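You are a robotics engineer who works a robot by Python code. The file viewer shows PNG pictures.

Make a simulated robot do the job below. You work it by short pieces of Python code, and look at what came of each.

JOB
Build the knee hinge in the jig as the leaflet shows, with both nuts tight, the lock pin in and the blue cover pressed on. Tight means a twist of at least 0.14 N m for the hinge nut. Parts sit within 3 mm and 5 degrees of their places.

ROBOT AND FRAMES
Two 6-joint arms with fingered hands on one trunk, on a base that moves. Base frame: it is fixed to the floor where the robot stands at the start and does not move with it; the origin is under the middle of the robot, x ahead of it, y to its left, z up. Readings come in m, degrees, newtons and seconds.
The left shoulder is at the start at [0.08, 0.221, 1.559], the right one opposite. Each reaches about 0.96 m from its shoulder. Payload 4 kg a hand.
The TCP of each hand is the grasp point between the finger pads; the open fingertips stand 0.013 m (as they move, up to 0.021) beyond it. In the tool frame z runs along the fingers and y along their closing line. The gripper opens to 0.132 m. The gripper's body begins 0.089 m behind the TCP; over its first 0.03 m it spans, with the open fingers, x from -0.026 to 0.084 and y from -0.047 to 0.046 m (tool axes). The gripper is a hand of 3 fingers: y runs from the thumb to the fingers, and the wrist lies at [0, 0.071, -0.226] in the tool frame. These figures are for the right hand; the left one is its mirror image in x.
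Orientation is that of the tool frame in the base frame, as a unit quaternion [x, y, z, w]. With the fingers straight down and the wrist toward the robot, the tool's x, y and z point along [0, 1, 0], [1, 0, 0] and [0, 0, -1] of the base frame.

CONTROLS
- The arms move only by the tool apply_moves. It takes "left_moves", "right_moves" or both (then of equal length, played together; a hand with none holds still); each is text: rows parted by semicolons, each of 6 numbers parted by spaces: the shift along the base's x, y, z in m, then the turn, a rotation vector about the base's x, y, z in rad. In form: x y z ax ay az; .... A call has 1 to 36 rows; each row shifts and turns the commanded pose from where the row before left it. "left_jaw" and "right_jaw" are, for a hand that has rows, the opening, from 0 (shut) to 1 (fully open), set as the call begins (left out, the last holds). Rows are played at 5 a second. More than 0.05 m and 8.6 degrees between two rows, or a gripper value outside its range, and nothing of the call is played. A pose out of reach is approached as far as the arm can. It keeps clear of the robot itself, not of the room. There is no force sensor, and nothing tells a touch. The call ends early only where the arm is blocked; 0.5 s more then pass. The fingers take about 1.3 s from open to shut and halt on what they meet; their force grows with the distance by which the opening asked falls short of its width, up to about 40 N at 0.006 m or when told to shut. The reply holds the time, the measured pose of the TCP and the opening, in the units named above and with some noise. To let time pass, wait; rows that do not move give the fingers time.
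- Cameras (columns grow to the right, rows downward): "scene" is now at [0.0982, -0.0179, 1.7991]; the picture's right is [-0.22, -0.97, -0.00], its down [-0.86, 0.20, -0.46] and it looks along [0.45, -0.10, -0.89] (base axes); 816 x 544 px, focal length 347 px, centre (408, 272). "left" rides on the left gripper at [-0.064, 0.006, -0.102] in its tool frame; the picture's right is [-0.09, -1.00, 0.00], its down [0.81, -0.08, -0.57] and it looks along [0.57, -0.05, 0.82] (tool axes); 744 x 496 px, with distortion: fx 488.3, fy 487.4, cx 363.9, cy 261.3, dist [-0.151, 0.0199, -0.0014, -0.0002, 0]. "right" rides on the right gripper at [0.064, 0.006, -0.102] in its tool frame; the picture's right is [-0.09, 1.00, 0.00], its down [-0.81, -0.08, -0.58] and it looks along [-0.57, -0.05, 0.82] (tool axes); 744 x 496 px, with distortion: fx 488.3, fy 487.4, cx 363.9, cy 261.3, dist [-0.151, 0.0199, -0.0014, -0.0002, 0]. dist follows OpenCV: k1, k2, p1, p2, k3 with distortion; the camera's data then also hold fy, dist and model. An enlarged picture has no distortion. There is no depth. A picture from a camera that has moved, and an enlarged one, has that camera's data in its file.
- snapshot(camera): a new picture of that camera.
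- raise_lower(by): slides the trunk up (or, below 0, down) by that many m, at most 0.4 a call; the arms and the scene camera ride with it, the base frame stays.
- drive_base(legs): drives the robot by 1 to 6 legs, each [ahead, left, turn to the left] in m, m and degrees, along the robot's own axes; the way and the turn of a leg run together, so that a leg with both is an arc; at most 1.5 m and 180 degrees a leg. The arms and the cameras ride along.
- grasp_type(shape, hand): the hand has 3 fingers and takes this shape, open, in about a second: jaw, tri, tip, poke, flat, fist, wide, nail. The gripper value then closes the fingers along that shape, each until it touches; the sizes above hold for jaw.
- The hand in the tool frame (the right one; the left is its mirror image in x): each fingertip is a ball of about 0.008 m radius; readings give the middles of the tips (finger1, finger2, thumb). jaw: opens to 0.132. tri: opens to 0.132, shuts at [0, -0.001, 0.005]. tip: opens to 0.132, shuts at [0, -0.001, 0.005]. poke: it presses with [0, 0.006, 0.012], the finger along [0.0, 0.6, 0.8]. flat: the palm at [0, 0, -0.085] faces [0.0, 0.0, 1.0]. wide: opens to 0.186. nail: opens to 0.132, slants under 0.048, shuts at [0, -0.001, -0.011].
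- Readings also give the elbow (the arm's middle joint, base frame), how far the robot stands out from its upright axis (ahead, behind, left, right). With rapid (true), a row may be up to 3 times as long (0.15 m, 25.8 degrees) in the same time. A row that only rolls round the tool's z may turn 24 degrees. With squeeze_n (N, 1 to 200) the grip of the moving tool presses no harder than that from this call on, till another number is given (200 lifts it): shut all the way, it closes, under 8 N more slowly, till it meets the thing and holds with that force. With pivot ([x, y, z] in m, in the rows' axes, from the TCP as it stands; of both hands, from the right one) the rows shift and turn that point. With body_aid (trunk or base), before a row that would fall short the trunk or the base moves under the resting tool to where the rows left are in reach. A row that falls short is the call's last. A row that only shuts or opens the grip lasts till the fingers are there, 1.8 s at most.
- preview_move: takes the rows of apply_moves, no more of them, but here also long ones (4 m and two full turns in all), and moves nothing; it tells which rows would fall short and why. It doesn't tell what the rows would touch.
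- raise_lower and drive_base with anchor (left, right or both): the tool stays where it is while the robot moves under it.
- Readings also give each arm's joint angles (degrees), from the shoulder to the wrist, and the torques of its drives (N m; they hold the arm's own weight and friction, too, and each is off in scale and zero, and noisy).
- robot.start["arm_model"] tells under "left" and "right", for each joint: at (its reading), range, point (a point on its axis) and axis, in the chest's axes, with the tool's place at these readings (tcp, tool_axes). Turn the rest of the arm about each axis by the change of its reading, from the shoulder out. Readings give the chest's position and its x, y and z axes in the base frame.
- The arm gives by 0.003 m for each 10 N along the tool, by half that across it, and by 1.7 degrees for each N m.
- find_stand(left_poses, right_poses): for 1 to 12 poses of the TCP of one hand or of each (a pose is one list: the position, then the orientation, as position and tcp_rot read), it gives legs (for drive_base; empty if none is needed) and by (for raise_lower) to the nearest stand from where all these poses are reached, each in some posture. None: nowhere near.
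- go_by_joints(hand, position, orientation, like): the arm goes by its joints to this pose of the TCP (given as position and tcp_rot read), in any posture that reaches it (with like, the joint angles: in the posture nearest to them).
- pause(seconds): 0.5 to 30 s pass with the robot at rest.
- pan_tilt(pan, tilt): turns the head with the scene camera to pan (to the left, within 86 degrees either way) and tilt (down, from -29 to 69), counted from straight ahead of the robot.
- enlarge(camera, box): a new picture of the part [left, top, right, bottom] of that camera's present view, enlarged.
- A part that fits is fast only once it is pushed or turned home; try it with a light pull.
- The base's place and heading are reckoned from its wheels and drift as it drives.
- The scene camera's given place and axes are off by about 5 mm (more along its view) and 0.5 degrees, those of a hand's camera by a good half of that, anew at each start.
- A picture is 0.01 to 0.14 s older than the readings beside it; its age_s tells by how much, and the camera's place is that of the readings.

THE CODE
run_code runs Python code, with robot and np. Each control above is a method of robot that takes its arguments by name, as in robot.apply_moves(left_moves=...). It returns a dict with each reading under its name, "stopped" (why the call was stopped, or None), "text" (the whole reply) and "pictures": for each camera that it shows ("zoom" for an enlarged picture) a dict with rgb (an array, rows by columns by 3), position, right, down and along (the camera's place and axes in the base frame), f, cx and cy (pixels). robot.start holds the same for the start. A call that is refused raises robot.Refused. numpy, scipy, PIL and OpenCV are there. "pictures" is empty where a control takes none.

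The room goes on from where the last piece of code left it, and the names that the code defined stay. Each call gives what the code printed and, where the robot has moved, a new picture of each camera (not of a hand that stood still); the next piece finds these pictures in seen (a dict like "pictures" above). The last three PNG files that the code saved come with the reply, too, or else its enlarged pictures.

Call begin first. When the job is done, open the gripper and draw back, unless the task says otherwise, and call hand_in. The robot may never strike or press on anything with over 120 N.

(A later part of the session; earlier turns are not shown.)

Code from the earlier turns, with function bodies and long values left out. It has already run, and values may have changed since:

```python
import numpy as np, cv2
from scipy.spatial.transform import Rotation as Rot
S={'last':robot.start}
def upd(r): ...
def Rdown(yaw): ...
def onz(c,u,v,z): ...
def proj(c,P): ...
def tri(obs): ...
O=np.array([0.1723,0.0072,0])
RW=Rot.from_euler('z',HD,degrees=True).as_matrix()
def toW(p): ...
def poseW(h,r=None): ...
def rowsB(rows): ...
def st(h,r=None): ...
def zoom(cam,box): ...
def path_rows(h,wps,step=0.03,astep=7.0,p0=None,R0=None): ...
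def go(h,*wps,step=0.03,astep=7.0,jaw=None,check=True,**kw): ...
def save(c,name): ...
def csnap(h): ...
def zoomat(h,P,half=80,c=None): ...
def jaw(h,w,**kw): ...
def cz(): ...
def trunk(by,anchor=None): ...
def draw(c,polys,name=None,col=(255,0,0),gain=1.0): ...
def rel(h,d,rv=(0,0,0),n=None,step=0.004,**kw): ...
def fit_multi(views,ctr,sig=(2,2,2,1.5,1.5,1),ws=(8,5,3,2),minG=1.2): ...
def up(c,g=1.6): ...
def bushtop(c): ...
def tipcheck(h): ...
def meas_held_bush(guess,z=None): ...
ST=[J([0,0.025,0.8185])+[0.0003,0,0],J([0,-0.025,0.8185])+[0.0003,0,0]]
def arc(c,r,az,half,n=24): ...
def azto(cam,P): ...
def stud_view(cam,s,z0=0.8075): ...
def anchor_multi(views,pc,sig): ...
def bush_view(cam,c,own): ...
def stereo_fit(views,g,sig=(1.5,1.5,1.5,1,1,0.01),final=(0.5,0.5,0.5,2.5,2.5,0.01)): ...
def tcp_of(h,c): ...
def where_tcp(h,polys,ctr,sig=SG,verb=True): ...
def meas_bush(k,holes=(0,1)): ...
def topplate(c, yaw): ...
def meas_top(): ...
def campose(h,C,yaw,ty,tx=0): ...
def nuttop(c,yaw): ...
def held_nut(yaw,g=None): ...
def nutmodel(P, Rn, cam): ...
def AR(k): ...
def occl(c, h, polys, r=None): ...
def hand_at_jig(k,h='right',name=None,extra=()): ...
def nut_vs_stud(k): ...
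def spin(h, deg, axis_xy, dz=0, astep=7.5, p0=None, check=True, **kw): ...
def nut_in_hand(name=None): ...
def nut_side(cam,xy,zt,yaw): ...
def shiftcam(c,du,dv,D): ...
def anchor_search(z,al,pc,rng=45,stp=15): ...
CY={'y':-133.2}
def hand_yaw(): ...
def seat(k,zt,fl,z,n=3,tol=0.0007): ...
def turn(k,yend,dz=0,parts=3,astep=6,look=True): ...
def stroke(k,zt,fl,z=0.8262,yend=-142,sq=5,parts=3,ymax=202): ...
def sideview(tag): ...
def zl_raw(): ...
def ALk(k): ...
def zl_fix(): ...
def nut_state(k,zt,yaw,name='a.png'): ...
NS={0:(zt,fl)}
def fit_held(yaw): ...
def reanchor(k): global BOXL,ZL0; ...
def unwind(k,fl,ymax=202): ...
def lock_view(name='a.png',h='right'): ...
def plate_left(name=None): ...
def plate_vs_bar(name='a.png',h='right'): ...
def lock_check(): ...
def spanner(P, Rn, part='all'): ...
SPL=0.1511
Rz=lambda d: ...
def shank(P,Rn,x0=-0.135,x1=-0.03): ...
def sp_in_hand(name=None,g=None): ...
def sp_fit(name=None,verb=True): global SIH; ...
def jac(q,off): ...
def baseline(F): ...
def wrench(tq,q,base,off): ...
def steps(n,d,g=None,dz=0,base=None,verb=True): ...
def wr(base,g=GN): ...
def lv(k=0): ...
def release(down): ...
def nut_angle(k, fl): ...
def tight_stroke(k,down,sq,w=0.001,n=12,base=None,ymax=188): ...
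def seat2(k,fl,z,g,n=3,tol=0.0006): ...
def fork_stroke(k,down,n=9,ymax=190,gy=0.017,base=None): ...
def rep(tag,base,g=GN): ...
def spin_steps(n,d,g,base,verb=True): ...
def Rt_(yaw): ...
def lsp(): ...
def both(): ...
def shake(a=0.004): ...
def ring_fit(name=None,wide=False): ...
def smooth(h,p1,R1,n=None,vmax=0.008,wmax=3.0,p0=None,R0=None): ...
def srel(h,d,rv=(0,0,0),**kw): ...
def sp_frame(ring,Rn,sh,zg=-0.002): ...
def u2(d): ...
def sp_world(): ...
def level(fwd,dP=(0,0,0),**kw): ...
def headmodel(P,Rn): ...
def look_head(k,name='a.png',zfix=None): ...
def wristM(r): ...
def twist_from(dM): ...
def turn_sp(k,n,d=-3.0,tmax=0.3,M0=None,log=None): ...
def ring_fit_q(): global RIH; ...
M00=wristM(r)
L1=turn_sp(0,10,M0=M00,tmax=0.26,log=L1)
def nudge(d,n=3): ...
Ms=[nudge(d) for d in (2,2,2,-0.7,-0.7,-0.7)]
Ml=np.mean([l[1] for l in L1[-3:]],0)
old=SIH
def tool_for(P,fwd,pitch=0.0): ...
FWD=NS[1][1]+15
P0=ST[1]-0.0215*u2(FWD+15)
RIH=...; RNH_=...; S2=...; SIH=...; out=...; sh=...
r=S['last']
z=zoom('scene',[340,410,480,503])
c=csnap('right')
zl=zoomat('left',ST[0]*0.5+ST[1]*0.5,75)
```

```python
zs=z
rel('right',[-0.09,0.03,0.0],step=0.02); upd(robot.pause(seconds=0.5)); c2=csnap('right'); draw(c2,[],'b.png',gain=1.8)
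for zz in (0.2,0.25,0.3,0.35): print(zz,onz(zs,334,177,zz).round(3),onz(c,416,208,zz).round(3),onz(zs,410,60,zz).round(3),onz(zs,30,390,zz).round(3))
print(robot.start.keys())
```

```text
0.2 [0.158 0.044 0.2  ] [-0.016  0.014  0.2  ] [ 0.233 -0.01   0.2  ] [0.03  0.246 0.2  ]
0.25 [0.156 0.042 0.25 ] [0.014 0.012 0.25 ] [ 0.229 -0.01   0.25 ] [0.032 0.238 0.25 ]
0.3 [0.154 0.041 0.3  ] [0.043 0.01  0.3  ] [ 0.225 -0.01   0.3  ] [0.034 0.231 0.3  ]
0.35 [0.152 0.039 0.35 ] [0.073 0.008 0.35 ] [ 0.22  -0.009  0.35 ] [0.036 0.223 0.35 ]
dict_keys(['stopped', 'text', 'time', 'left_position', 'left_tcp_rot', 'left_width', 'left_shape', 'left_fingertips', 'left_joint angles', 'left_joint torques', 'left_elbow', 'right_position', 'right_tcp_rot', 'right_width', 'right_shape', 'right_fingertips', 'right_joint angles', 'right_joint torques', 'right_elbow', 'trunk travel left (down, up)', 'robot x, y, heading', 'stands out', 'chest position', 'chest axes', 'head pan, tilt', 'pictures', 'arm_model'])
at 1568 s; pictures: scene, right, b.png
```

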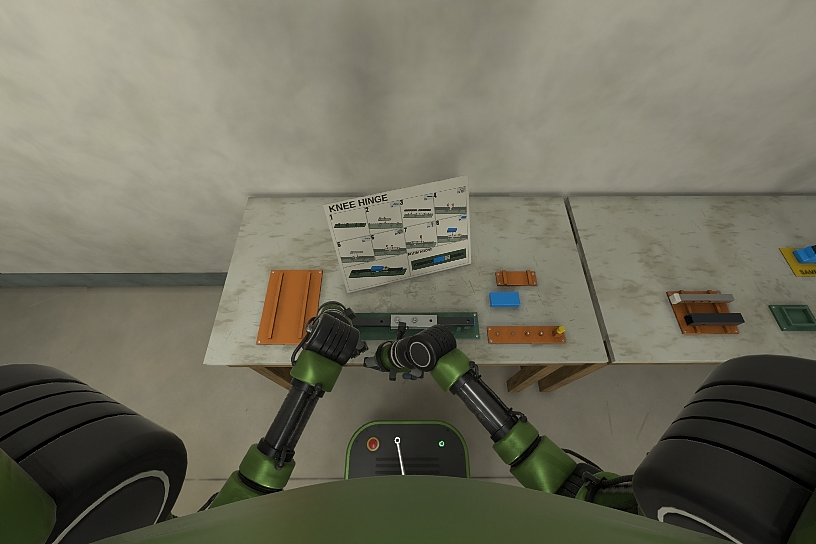

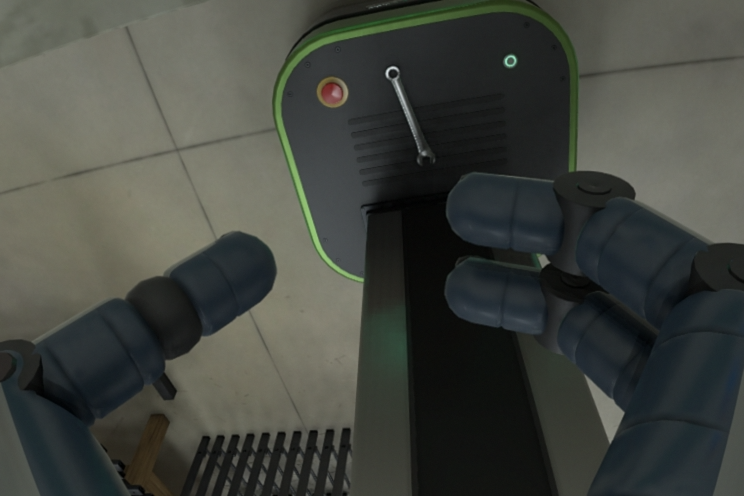

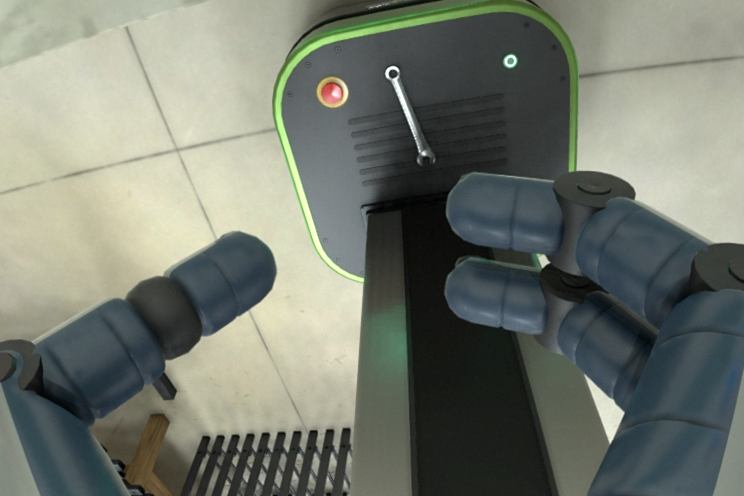

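```python
print(S['last']['text'])
print(robot.start['text'][:3000])
P,e=tri([(zs,334,177),(c2,393,73)]); print('ring',P,e)
P,e=tri([(c,416,208),(c2,426,158)]); print('head',P,e)
for cc in (zs,c,c2): print(cc['position'],cc['along'])
save(zs,'a.png'); save(c,'b.png'); save(c2,'c.png')
```

```text
time: 1568.0
left_position: [0.5598, -0.0043, 0.9592]
left_tcp_rot: [0.754, -0.651, 0.066, 0.058]
left_width: 0.0496
left_shape: jaw
left_fingertips: [[-0.0128, 0.0326, 0.0052], [0.0121, 0.0332, 0.0068], [-0.0007, -0.0333, 0.0038]]
left_joint angles: [-23.9, -24.9, 0.0, 121.9, -28.6, -67.1, -118.0]
left_joint torques: [1.42, 0.19, 0.58, 8.93, -0.32, 0.65, -0.3]
left_elbow: [0.2414, 0.27, 1.1806]
right_position: [0.4567, -0.0706, 0.8903]
right_tcp_rot: [0.97, -0.242, -0.006, -0.02]
right_width: 0.0395
right_shape: nail
right_fingertips: [[0.012, 0.0282, -0.0115], [-0.0123, 0.0282, -0.0106], [0.0005, -0.0291, -0.0125]]
right_joint angles: [-39.8, -16.4, 0.0, 104.3, 33.2, -59.9, 127.0]
right_joint torques: [-0.34, 2.79, -0.52, 8.52, 0.47, 0.08, 0.03]
right_elbow: [0.0982, -0.2494, 1.1633]
trunk travel left (down, up): [-0.787, 0.053]
robot x, y, heading: [0.1723, 0.0072, -21.7]
stands out: [0.426, 0.29, 0.338, 0.336]
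chest position: [0.1748, 0.0079, 1.5338]
chest axes: [[0.9295, -0.3688, -0.0006], [0.3688, 0.9295, -0.0002], [0.0007, -0.0001, 1.0]]
head pan, tilt: [0.0, 61.9]
time: 0.0
left_position: [0.5627, -0.0746, 0.9755]
left_tcp_rot: [0.707, 0.707, 0.001, -0.001]
left_width: 0.1319
left_shape: jaw
left_fingertips: [[-0.012, 0.0743, 0.0051], [0.0121, 0.074, 0.0049], [-0.0004, -0.0751, 0.0041]]
left_joint angles: [-28.0, 50.4, 0.0, 20.7, 18.4, -106.7, 27.6]
left_joint torques: [0.8, 15.54, 1.4, 6.56, 0.39, -0.08, -0.34]
left_elbow: [0.3558, 0.0741, 1.3508]
right_position: [0.2137, -0.6244, 0.9419]
right_tcp_rot: [0.707, 0.707, -0.001, -0.001]
right_width: 0.1318
right_shape: jaw
right_fingertips: [[0.0125, 0.074, 0.0051], [-0.0116, 0.0743, 0.005], [0.0005, -0.0752, 0.0046]]
right_joint angles: [63.2, 10.8, 0.0, 80.8, -37.1, -108.0, -69.8]
right_joint torques: [-0.62, 12.08, -0.4, 8.19, -0.31, -0.4, 0.08]
right_elbow: [0.1264, -0.3157, 1.1954]
trunk travel left (down, up): [-0.811, 0.029]
robot x, y, heading: [-0.002, 0.0017, -0.1]
stands out: [0.699, 0.29, 0.315, 0.675]
chest position: [0.003, -0.0022, 1.5585]
chest axes: [[1.0, 0.0, -0.0024], [0.0, 1.0, 0.0018], [0.0024, -0.0018, 1.0]]
head pan, tilt: [-13.0, 62.3]
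ring [0.1564 0.041  0.2322] [1.69, 1.69]
head [0.02   0.0107 0.2618] [1.08, 1.08]
[0.0984 0.0003 1.7754] [ 0.4695 -0.0018 -0.8829]
[ 0.4502 -0.0164  0.9902] [-0.5782  0.1539 -0.8012]
[0.3595 0.0121 0.9913] [-0.578   0.1525 -0.8017]
at 1568 s; pictures: a.png, b.png, c.png
```

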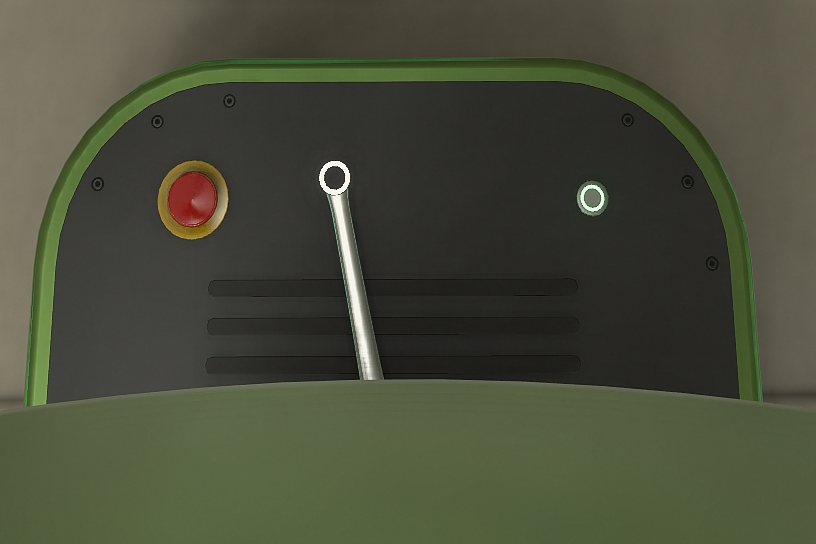

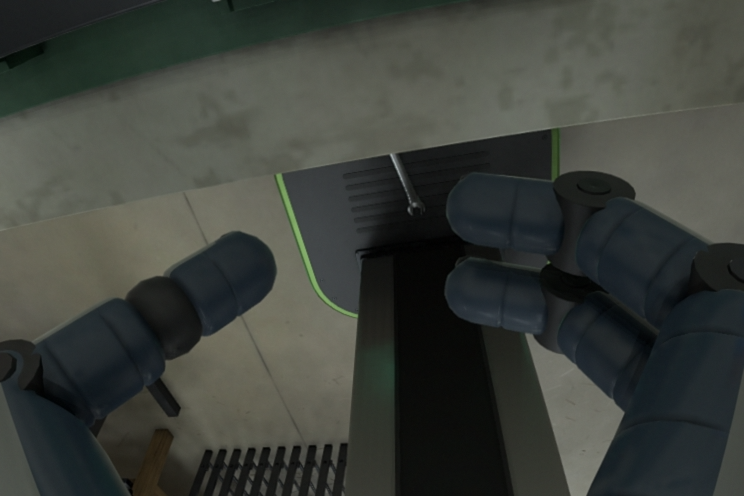

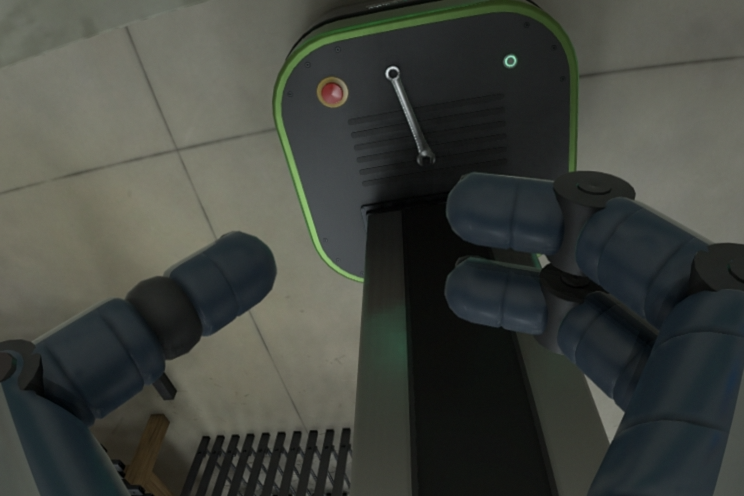

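```python
def prevto(h,p,R):
    if np.isscalar(R): R=Rdown(R)
    p0,R0=poseW(h); d=np.array(p)-p0; rv=Rot.from_matrix(R@R0.T).as_rotvec()
    r=robot.preview_move(**{h+'_moves':rowsB([np.r_[d,rv]])})
    return r['text']
def poseB(p,R):
    if np.isscalar(R): R=Rdown(R)
    return list(map(float,RW@np.array(p)+O))+list(map(float,Rot.from_matrix(RW@R).as_quat()))
for z in (0.40,0.30,0.26,0.235):
    for yaw in (-78,102):
        print(z,yaw,prevto('right',[0.08,0.026,z],yaw)[:700].replace('\n',' | '))
        print('   FS',robot.find_stand(right_poses=[poseB([0.08,0.026,z],yaw)])['text'][:300].replace('\n',' | '))
```

```text
0.4 -78 right hand would fall short: row 1 (row 1: the arm is stretched; short by 0.239 m and 9.0 degrees; the last pose is in reach with the trunk moved by -0.3 m; with body_aid the robot looks for a place from which the rows are in reach) | right fingertips at the last pose, as now bent (base frame): [[0.264, -0.028, 0.41], [0.24, -0.024, 0.41], [0.262, 0.03, 0.411]]
   FS legs: [] | by: -0.4
0.4 102 right hand would fall short: row 1 (row 1: joint 6 at its end (1 is at the shoulder); short by 0.444 m and 134.0 degrees; the last pose is in reach with the trunk moved by -0.35 m; with body_aid the robot looks for a place from which the rows are in reach) | right fingertips at the last pose, as now bent (base frame): [[0.25, 0.031, 0.41], [0.273, 0.028, 0.41], [0.252, -0.027, 0.411]]
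   FS legs: [[0.0, 0.075, 0.0]] | by: -0.4
0.3 -78 right hand would fall short: row 1 (row 1: the arm is stretched; short by 0.344 m and 10.0 degrees; the last pose is in reach with the trunk moved by -0.4 m; with body_aid the robot looks for a place from which the rows are in reach) | right fingertips at the last pose, as now bent (base frame): [[0.264, -0.028, 0.31], [0.24, -0.024, 0.31], [0.262, 0.03, 0.311]]
   FS legs: [] | by: -0.5
0.3 102 right hand would fall short: row 1 (row 1: joint 6 at its end (1 is at the shoulder); short by 0.518 m and 133.0 degrees; the last pose is in reach with the trunk moved by -0.45 m; with body_aid the robot looks for a place from which the rows are in reach) | right fingertips at the last pose, as now bent (base frame): [[0.25, 0.031, 0.31], [0.273, 0.028, 0.31], [0.252, -0.027, 0.311]]
   FS legs: [[0.0, 0.075, 0.0]] | by: -0.5
0.26 -78 right hand would fall short: row 1 (row 1: the arm is stretched; short by 0.385 m and 11.0 degrees; the last pose is in reach with the trunk moved by -0.45 m; with body_aid the robot looks for a place from which the rows are in reach) | right fingertips at the last pose, as now bent (base frame): [[0.264, -0.028, 0.27], [0.24, -0.024, 0.27], [0.262, 0.03, 0.271]]
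   FS legs: [] | by: -0.5
0.26 102 right hand would fall short: row 1 (row 1: joint 6 at its end (1 is at the shoulder); short by 0.549 m and 133.0 degrees; the last pose is in reach with the trunk moved by -0.5 m; with body_aid the robot looks for a place from which the rows are in reach) | right fingertips at the last pose, as now bent (base frame): [[0.25, 0.031, 0.27], [0.273, 0.028, 0.27], [0.252, -0.027, 0.271]]
   FS legs: [[0.0, 0.15, 0.0]] | by: -0.5
0.235 -78 right hand would fall short: row 1 (row 1: the arm is stretched; short by 0.411 m and 11.0 degrees; no clear posture reaches the last pose from here; with body_aid the robot looks for a place from which the rows are in reach) | right fingertips at the last pose, as now bent (base frame): [[0.264, -0.028, 0.245], [0.24, -0.024, 0.245], [0.262, 0.03, 0.246]]
   FS legs: [[-0.225, 0.15, 0.0]] | by: -0.6
0.235 102 right hand would fall short: row 1 (row 1: joint 6 at its end (1 is at the shoulder); short by 0.569 m and 133.0 degrees; no clear posture reaches the last pose from here; with body_aid the robot looks for a place from which the rows are in reach) | right fingertips at the last pose, as now bent (base frame): [[0.25, 0.031, 0.245], [0.273, 0.028, 0.245], [0.252, -0.027, 0.246]]
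   FS legs: [[-0.225, 0.225, 0.0]] | by: -0.6
at 1568 s; pictures: scene
```

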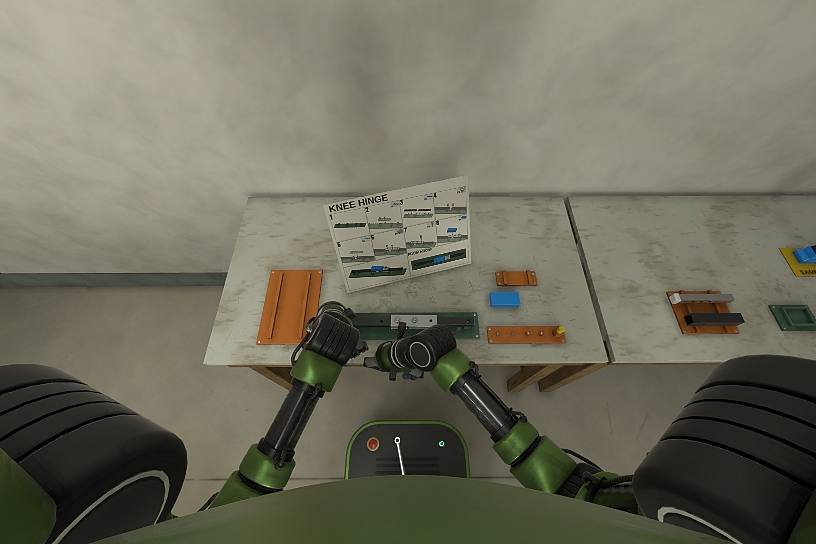

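```python
def okdeck(h,p,R):
    t=prevto(h,p,R); return ('no clear posture' not in t), t
for x,y in ((0.08,0.026),(0.13,0.036)):
  for z in (0.256,0.252,0.248,0.244,0.24):
    ok,t=okdeck('right',[x,y,z],-78)
    print(x,z,ok,t.split('\n')[0][60:260])
```

```text
0.08 0.256 False hed; short by 0.388 m and 11.0 degrees; no clear posture reaches the last pose from here; with body_aid the robot looks for a place from which the rows are in reach)
0.08 0.252 False hed; short by 0.392 m and 11.0 degrees; no clear posture reaches the last pose from here; with body_aid the robot looks for a place from which the rows are in reach)
0.08 0.248 False hed; short by 0.396 m and 11.0 degrees; no clear posture reaches the last pose from here; with body_aid the robot looks for a place from which the rows are in reach)
0.08 0.244 False hed; short by 0.4 m and 11.0 degrees; no clear posture reaches the last pose from here; with body_aid the robot looks for a place from which the rows are in reach)
0.08 0.24 False hed; short by 0.404 m and 11.0 degrees; no clear posture reaches the last pose from here; with body_aid the robot looks for a place from which the rows are in reach)
0.13 0.256 False hed; short by 0.385 m and 11.0 degrees; no clear posture reaches the last pose from here; with body_aid the robot looks for a place from which the rows are in reach)
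0.13 0.252 False hed; short by 0.389 m and 11.0 degrees; no clear posture reaches the last pose from here; with body_aid the robot looks for a place from which the rows are in reach)
0.13 0.248 False hed; short by 0.394 m and 11.0 degrees; no clear posture reaches the last pose from here; with body_aid the robot looks for a place from which the rows are in reach)
0.13 0.244 False hed; short by 0.397 m and 11.0 degrees; no clear posture reaches the last pose from here; with body_aid the robot looks for a place from which the rows are in reach)
0.13 0.24 False hed; short by 0.401 m and 12.0 degrees; no clear posture reaches the last pose from here; with body_aid the robot looks for a place from which the rows are in reach)
at 1568 s; pictures: scene
```

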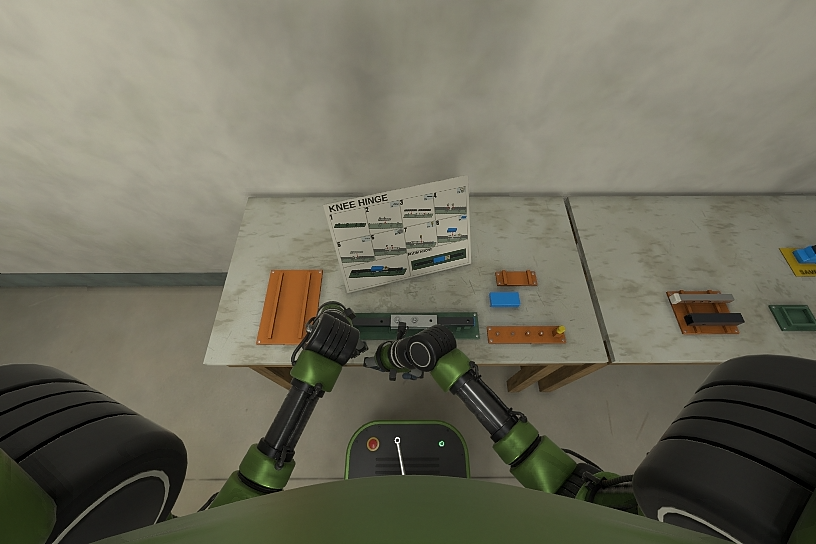

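```python
print(prevto('left',[0.22,0.28,0.98],-90)[:300])
print(prevto('right',[0.20,-0.08,0.90],-80)[:300])
go('left',([0.34,0.16,1.0],-140),([0.22,0.28,0.98],-90)); st('left')
go('right',([0.20,-0.08,0.90],-80)); st('right')
r=S['last']; print(r['stands out'],toW(r['left_elbow']),toW(r['right_elbow']))
```

```text
every row is in reach
left fingertips at the last pose, as now bent (base frame): [[0.456, 0.162, 0.975], [0.478, 0.153, 0.974], [0.492, 0.22, 0.976]]
every row is in reach
right fingertips at the last pose, as now bent (base frame): [[0.336, -0.17, 0.91], [0.313, -0.166, 0.91], [0.336, -0.112, 0.911]]
left p [0.2179 0.279  0.9808] yaw -89.7 z [ 0.003  0.005 -1.   ] w 0.0496 q [-5.5, -38.9, 0.0, 133.2, -40.3, -97.1, -88.1] t 1570.7
right p [ 0.1994 -0.0797  0.9   ] yaw -79.8 z [ 0.007  0.006 -1.   ] w 0.0395 q [-28.2, -35.3, 0.0, 117.9, 40.0, -72.6, 98.8] t 1572.4
[0.29, 0.29, 0.35, 0.381] [-0.1222  0.2384  1.218 ] [-0.0828 -0.308   1.2072]
at 1572 s; pictures: scene, right, left
```

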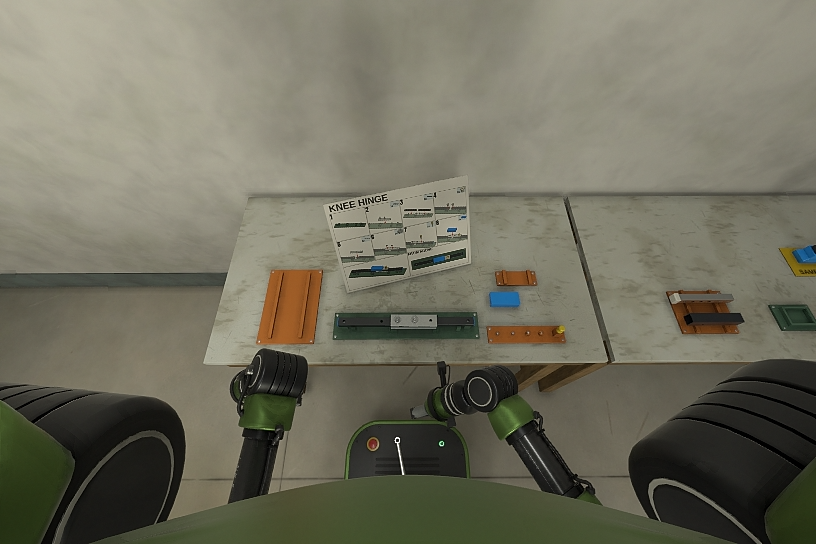

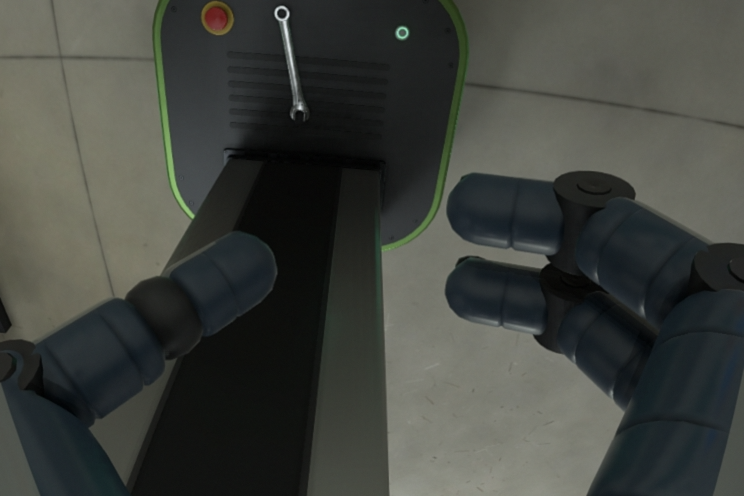

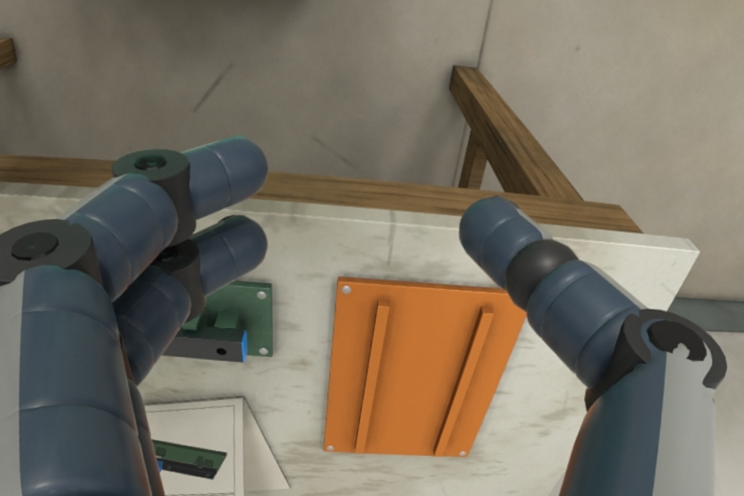

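```python
trunk(-0.3); print(cz(),S['last']['stands out']); st('right'); st('left')
cA=csnap('right')
trunk(-0.17); print(cz(),S['last']['stands out']); st('right'); st('left')
cB=csnap('right'); save(cA,'a.png')
```

```text
1.2378 [0.29, 0.29, 0.35, 0.382]
right p [ 0.2    -0.0798  0.6002] yaw -80.0 z [ 0.005  0.004 -1.   ] w 0.0395 q [-28.6, -35.2, 0.0, 117.4, 39.9, -72.1, 99.0] t 1576.5
left p [0.2189 0.2793 0.6818] yaw -89.7 z [ 0.003  0.007 -1.   ] w 0.0496 q [-5.3, -38.9, 0.0, 132.7, -40.3, -96.7, -88.0] t 1576.5
1.065 [0.29, 0.29, 0.351, 0.382]
right p [ 0.1998 -0.0818  0.4308] yaw -80.0 z [ 0.005  0.004 -1.   ] w 0.0395 q [-28.5, -35.3, 0.0, 118.0, 39.8, -72.5, 99.2] t 1579.1
left p [0.2185 0.2787 0.5123] yaw -89.7 z [ 0.001  0.006 -1.   ] w 0.0496 q [-5.3, -39.0, 0.0, 133.2, -40.4, -96.9, -88.3] t 1579.1
at 1579 s; pictures: scene, right, left, a.png
```

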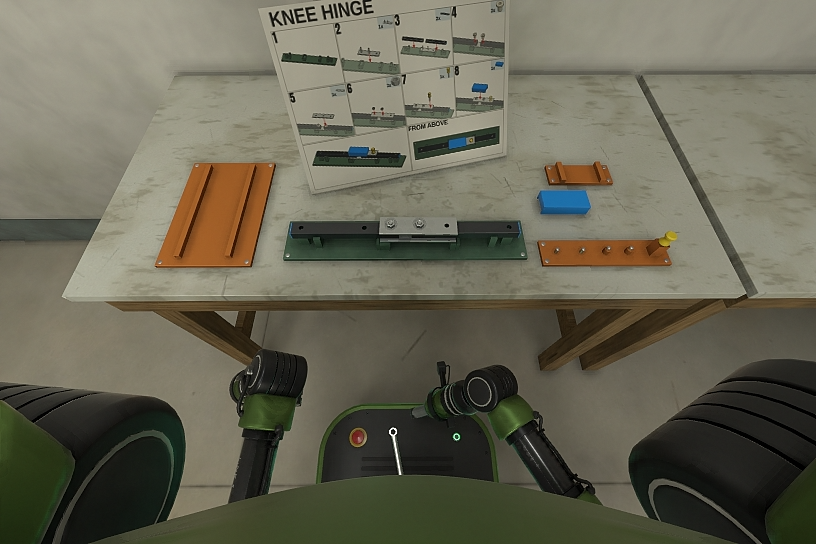

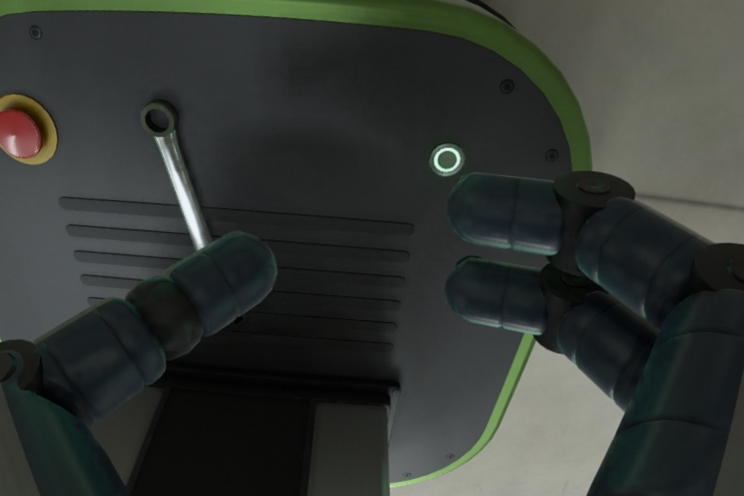

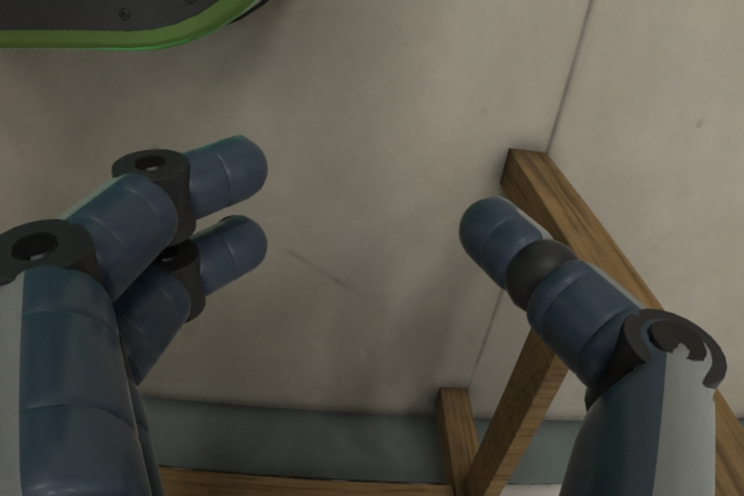

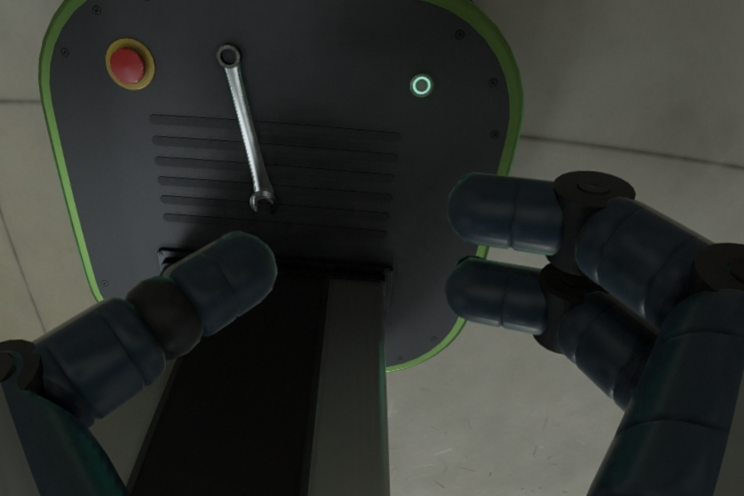

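```python
smooth('right',[0.11,0.03,0.34],-79); st('right'); print(S['last']['stands out'],cz())
cC=csnap('right')
P,e=tri([(cA,228.5,56),(cB,157,118),(zs,334,177)]); print('ring',P,e)
print(proj(cC,P))
for z in (0.27,0.26,0.25,0.24,0.23):
    print(z,prevto('right',[0.08,0.026,z],-79).split('\n')[0])
```

```text
right p [0.109  0.0332 0.3378] yaw -79.0 z [-0.002  0.001 -1.   ] w 0.0395 q [-76.8, -24.9, 0.0, 96.2, 26.5, -37.0, 139.2] t 1586.1
[0.29, 0.29, 0.351, 0.414] 1.0651
ring [0.1586 0.0443 0.2436] [2.15, 2.06, 3.26]
[342.919  -14.8101]
0.27 every row is in reach
0.26 every row is in reach
0.25 right hand would fall short: row 1 (row 1: the arm would meet the robot's body; short by 0.01 m and 0.0 degrees; no clear posture reaches the last pose from here; it does with the base -0.212 m ahead and 0.212 to the left; with body_aid the robot looks for a place from which the rows are in reach)
0.24 right hand would fall short: row 1 (row 1: the arm would meet the robot's body; short by 0.02 m and 0.0 degrees; no clear posture reaches the last pose from here; it does with the base -0.212 m ahead and 0.212 to the left; with body_aid the robot looks for a place from which the rows are in reach)
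0.23 right hand would fall short: row 1 (row 1: the arm would meet the robot's body; short by 0.03 m and 0.0 degrees; no clear posture reaches the last pose from here; it does with the base -0.212 m ahead and 0.212 to the left; with body_aid the robot looks for a place from which the rows are in reach)
at 1586 s; pictures: scene, right
```

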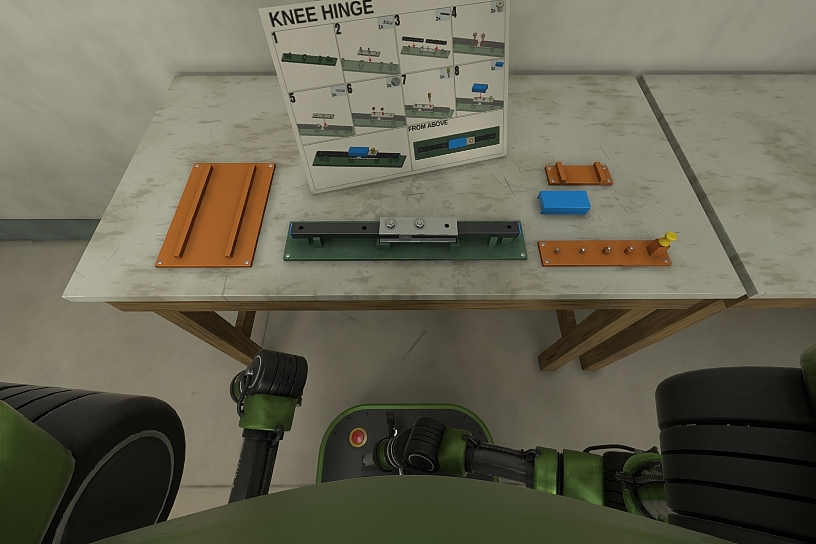

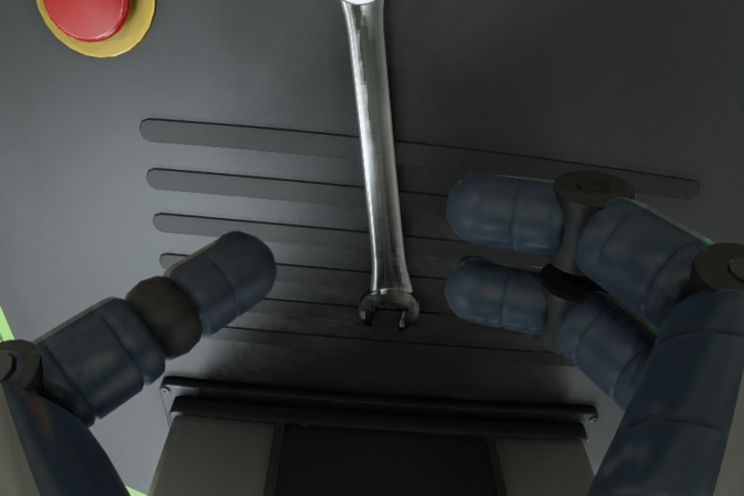

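```python
smooth('right',[0.19,0.045,0.33],-79); upd(robot.pause(seconds=0.5)); c1=csnap('right'); z1=zoomat('right',[0.158,0.044,0.243],70,c1)
smooth('right',[0.19,-0.02,0.30],-79); upd(robot.pause(seconds=0.5)); c2_=csnap('right'); z2=zoomat('right',[0.158,0.044,0.243],70,c2_)
save(np.hstack([z1['rgb'],z2['rgb']]),'a.png'); save(c1,'b.png')
```

```text
at 1595 s; pictures: scene, right, a.png, b.png
```

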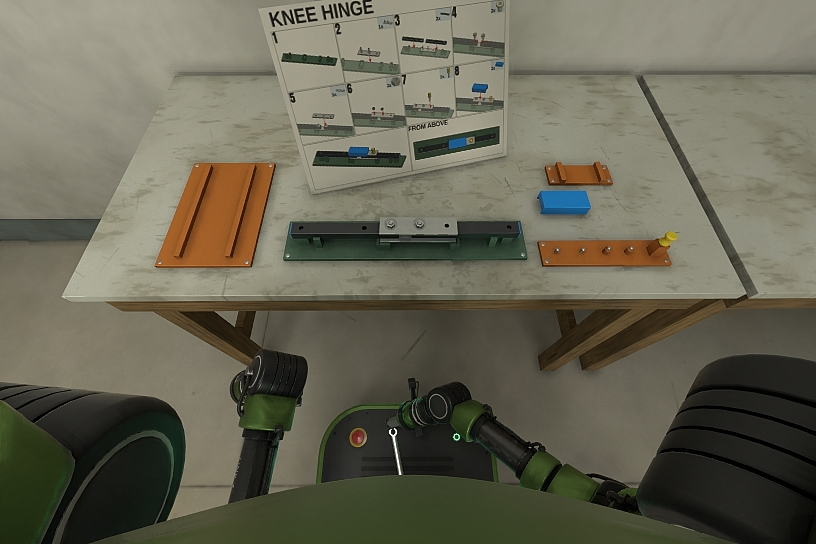

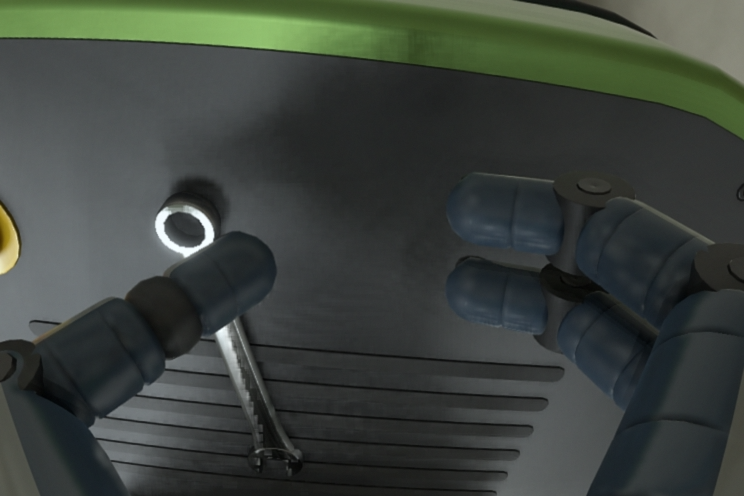

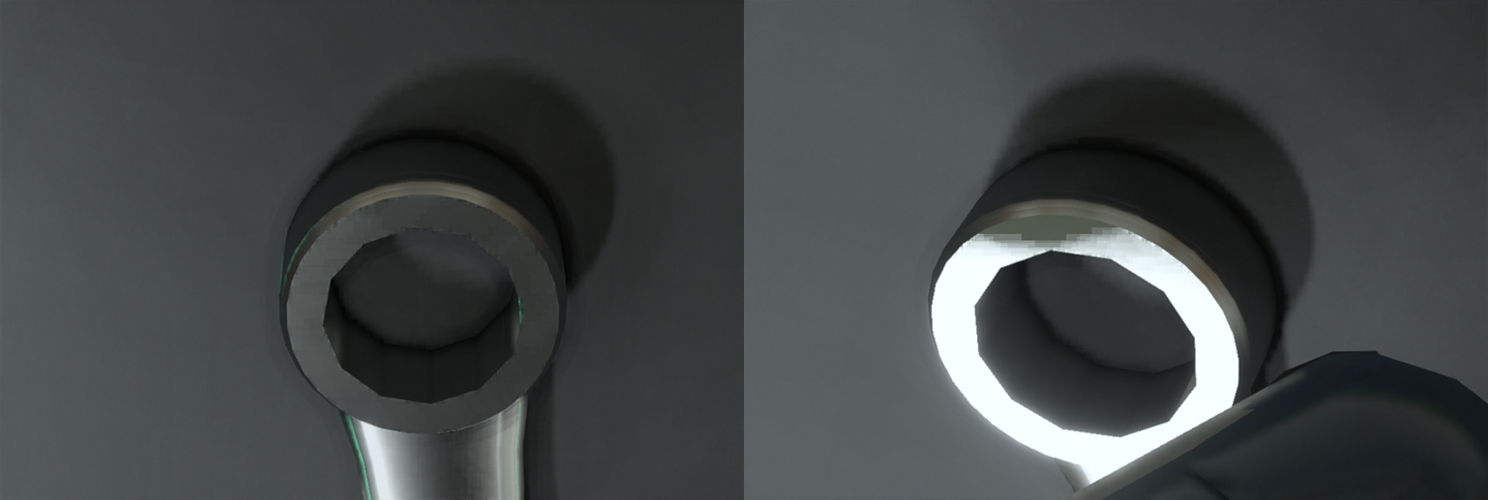

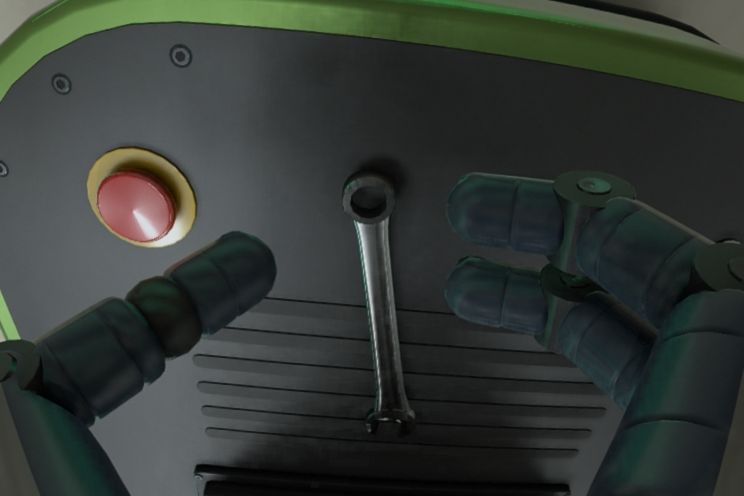

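```python
Pr,e=tri([(z1,422,314),(z2,1086-744,344)]); print('ring top',Pr,e)
Ph,e=tri([(cC,388,311),(c1,390,422),(c2_,275,459)]); print('head',Ph,e)
def lowest(h,xy,R,lo=0.20,hi=0.31):
    # lowest TCP height that preview accepts, coming straight down from hi
    if np.isscalar(R): R=Rdown(R)
    rows=path_rows(h,[([xy[0],xy[1],hi],R)],step=0.05,astep=20)
    r=robot.preview_move(**{h+'_moves':rowsB(rows+[np.r_[0,0,lo-hi,0,0,0]])}); t=r['text'].split('\n')
    return t
for ty in (0,30,-30):
    for tx in (0,30,-30):
        t=lowest('right',[0.09,0.03],Rdown(-79)@Rot.from_euler('xy',[tx,ty],degrees=True).as_matrix()); print(tx,ty,t[0][:170])
```

```text
ring top [0.1633 0.0404 0.263 ] [0.28, 0.28]
head [0.0177 0.0111 0.259 ] [1.08, 1.09, 0.15]
0 0 right hand would fall short: row 4 (row 4: the arm would meet the robot's body; short by 0.06 m and 0.0 degrees; no clear posture reaches the last pose from here; it does
30 0 right hand would fall short: row 4 (row 4: the arm would meet the robot's body; short by 0.077 m and 0.0 degrees; no clear posture reaches the last pose from here; it doe
-30 0 right hand would fall short: row 4 (row 4: the arm would meet the robot's body; short by 0.074 m and 0.0 degrees; no clear posture reaches the last pose from here; it doe
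0 30 right hand would fall short: row 2, 3, 4 (row 2: joint 6 at its end (1 is at the shoulder); short by 0.011 m and 3.0 degrees; no clear posture reaches the last pose from 
30 30 right hand would fall short: row 2, 3, 4 (row 2: the arm can't take that pose from this posture; short by 0.005 m and 2.0 degrees; no clear posture reaches the last pose 
-30 30 right hand would fall short: row 2, 3, 4 (row 2: joint 6 at its end (1 is at the shoulder); short by 0.022 m and 8.0 degrees; no clear posture reaches the last pose from 
0 -30 right hand would fall short: row 4 (row 4: the arm would meet the robot's body; short by 0.066 m and 0.0 degrees; no clear posture reaches the last pose from here; it doe
30 -30 right hand would fall short: row 4 (row 4: the arm would meet the robot's body; short by 0.081 m and 0.0 degrees; no clear posture reaches the last pose from here; it doe
-30 -30 right hand would fall short: row 4 (row 4: the arm would meet the robot's body; short by 0.075 m and 0.0 degrees; no clear posture reaches the last pose from here; it doe
at 1595 s; pictures: scene
```

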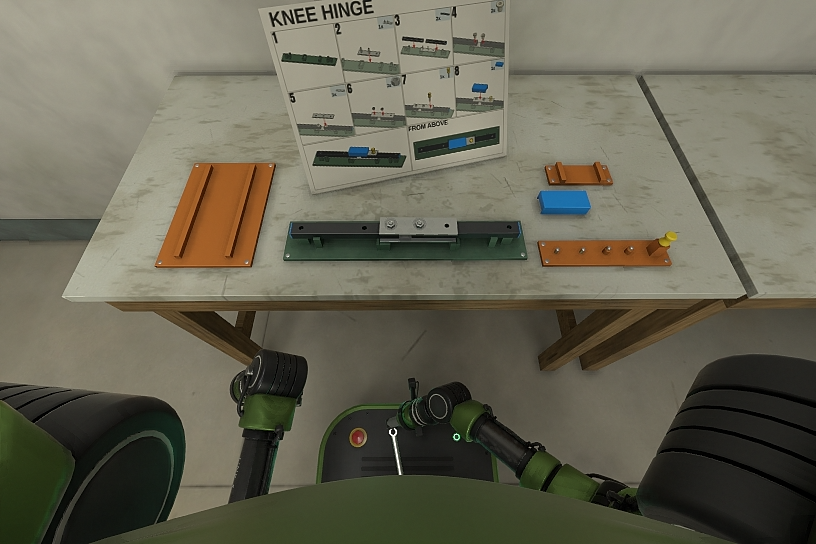

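```python
d=Ph-Pr; fw=np.degrees(np.arctan2(d[1],d[0])); print(fw,np.linalg.norm(d[:2]))
smooth('right',[0.06,0.02,0.295],-79); upd(robot.pause(seconds=0.5)); c3=csnap('right'); z3=zoomat('right',Ph,62,c3)
smooth('right',[0.11,0.031,0.285],-79); upd(robot.pause(seconds=0.5)); c4=csnap('right')
save(z3,'a.png'); save(c3,'b.png'); st('right')
```

```text
-168.6037076743473 0.14849600590610326
right p [0.1073 0.0301 0.2861] yaw -79.0 z [-0.002 -0.001 -1.   ] w 0.0395 q [-76.8, -21.0, 0.0, 83.6, 33.1, -29.5, 131.3] t 1603.8
at 1604 s; pictures: scene, right, a.png, b.png
```

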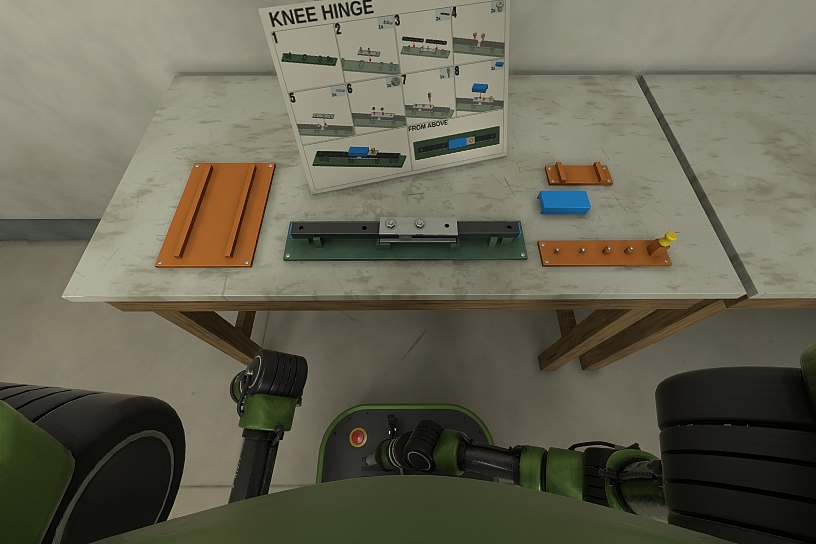

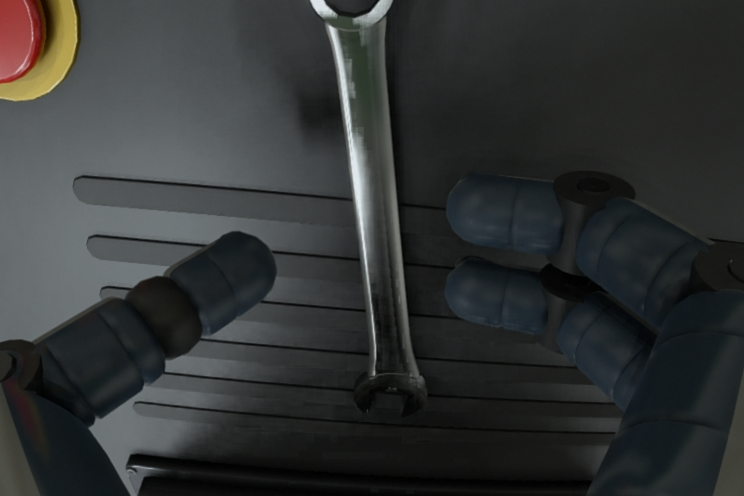

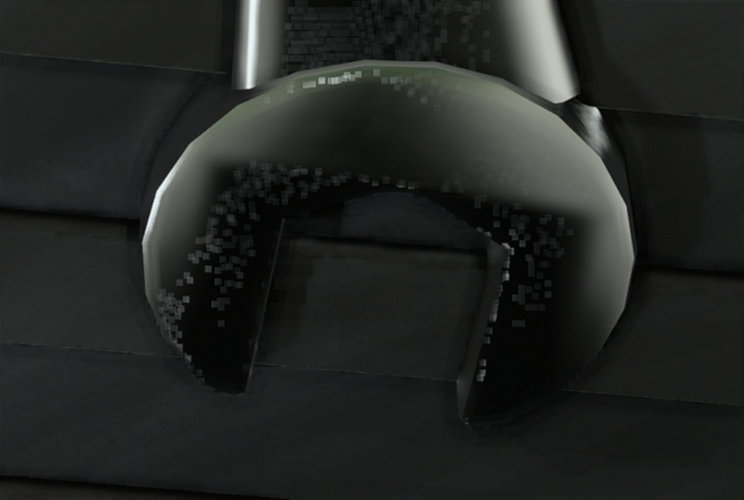

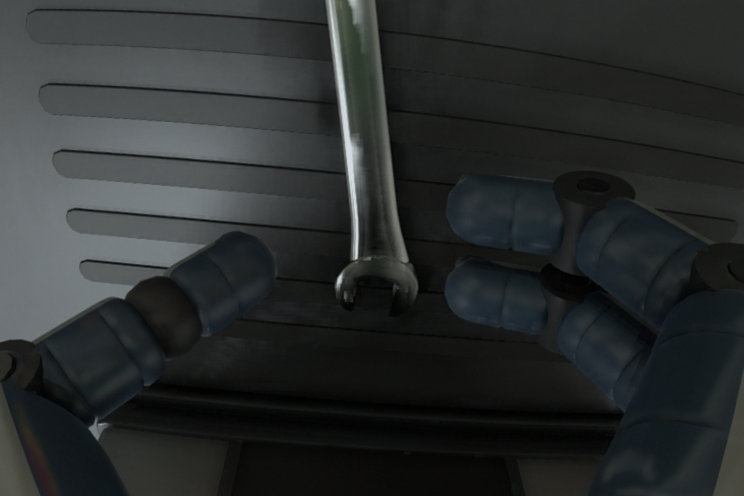

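```python
def spanner2(P,Rn,part='all',flip=False):
    Rm=np.array(Rn)@np.diag([1,-1 if flip else 1,1]); return spanner(P,Rm,part)
Rn0=Rz(-168.6)@Rot.from_euler('y',0.6,degrees=True).as_matrix()
P0=Pr-Rn0@[-SPL,0,0.0042]; print(P0)
ringm=spanner2(P0,Rn0,'ring',True); headm=spanner2(P0,Rn0,'head',True)
x,tf,info=fit_multi([(z1,ringm),(z2,ringm),(z3,headm),(c4,headm),(c3,headm),(c1,ringm+headm),(cC,headm)],P0+Rn0@[-0.07,0,0],sig=(2,2,2,1,1,1),ws=(10,8,5,3,2),minG=0.6); print(x[:3]*1000,np.degrees(x[3:]),info)
Pd=tf([[P0]])[0][0]; Rd=Rot.from_rotvec(x[3:]).as_matrix()@Rn0; print(Pd,Rd.round(4))
save(np.vstack([np.hstack([draw(z3,tf(headm),gain=2.5),draw(z1,tf(ringm),gain=1.5)]),np.hstack([draw(c4,tf(headm+ringm),gain=2),draw(c1,tf(headm+ringm),gain=2)])]),'a.png')
COM=Pd+Rd@[-0.0707,0,0]; print('COM',COM)
jaw('right',0.016); print(S['last']['right_fingertips'])
for z in np.arange(0.264,0.254,-0.001):
    print('%.4f'%z,prevto('right',[COM[0],COM[1],z],-78.6).split('\n')[0][:110])
```

```text
[0.0152 0.0106 0.2572]
[ 0.3082 -0.3158  0.0104] [-1.0459 -0.5381  0.1491] {'n': 424, 'inl': 0.49, 'sd': array([0.1 , 0.04, 0.14, 0.49, 0.11, 0.03])}
[0.0155 0.01   0.2569] [[-0.9796  0.2001 -0.0197]
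 [-0.2004 -0.9796  0.0161]
 [-0.016   0.0198  0.9997]]
COM [0.0848 0.0242 0.258 ]
[[0.0117, 0.0149, -0.0107], [-0.0118, 0.0166, -0.0106], [-0.0002, -0.0156, -0.0121]]
0.2640 every row is in reach
0.2630 every row is in reach
0.2620 every row is in reach
0.2610 every row is in reach
0.2600 every row is in reach
0.2590 every row is in reach
0.2580 every row is in reach
0.2570 right hand would fall short: row 1 (row 1: the arm would meet the robot's body; short by 0.003 m and 0.0 degre
0.2560 right hand would fall short: row 1 (row 1: the arm would meet the robot's body; short by 0.005 m and 0.0 degre
0.2550 right hand would fall short: row 1 (row 1: the arm would meet the robot's body; short by 0.006 m and 0.0 degre
0.2540 right hand would fall short: row 1 (row 1: the arm would meet the robot's body; short by 0.006 m and 0.0 degre
at 1605 s; pictures: scene, right, a.png
```

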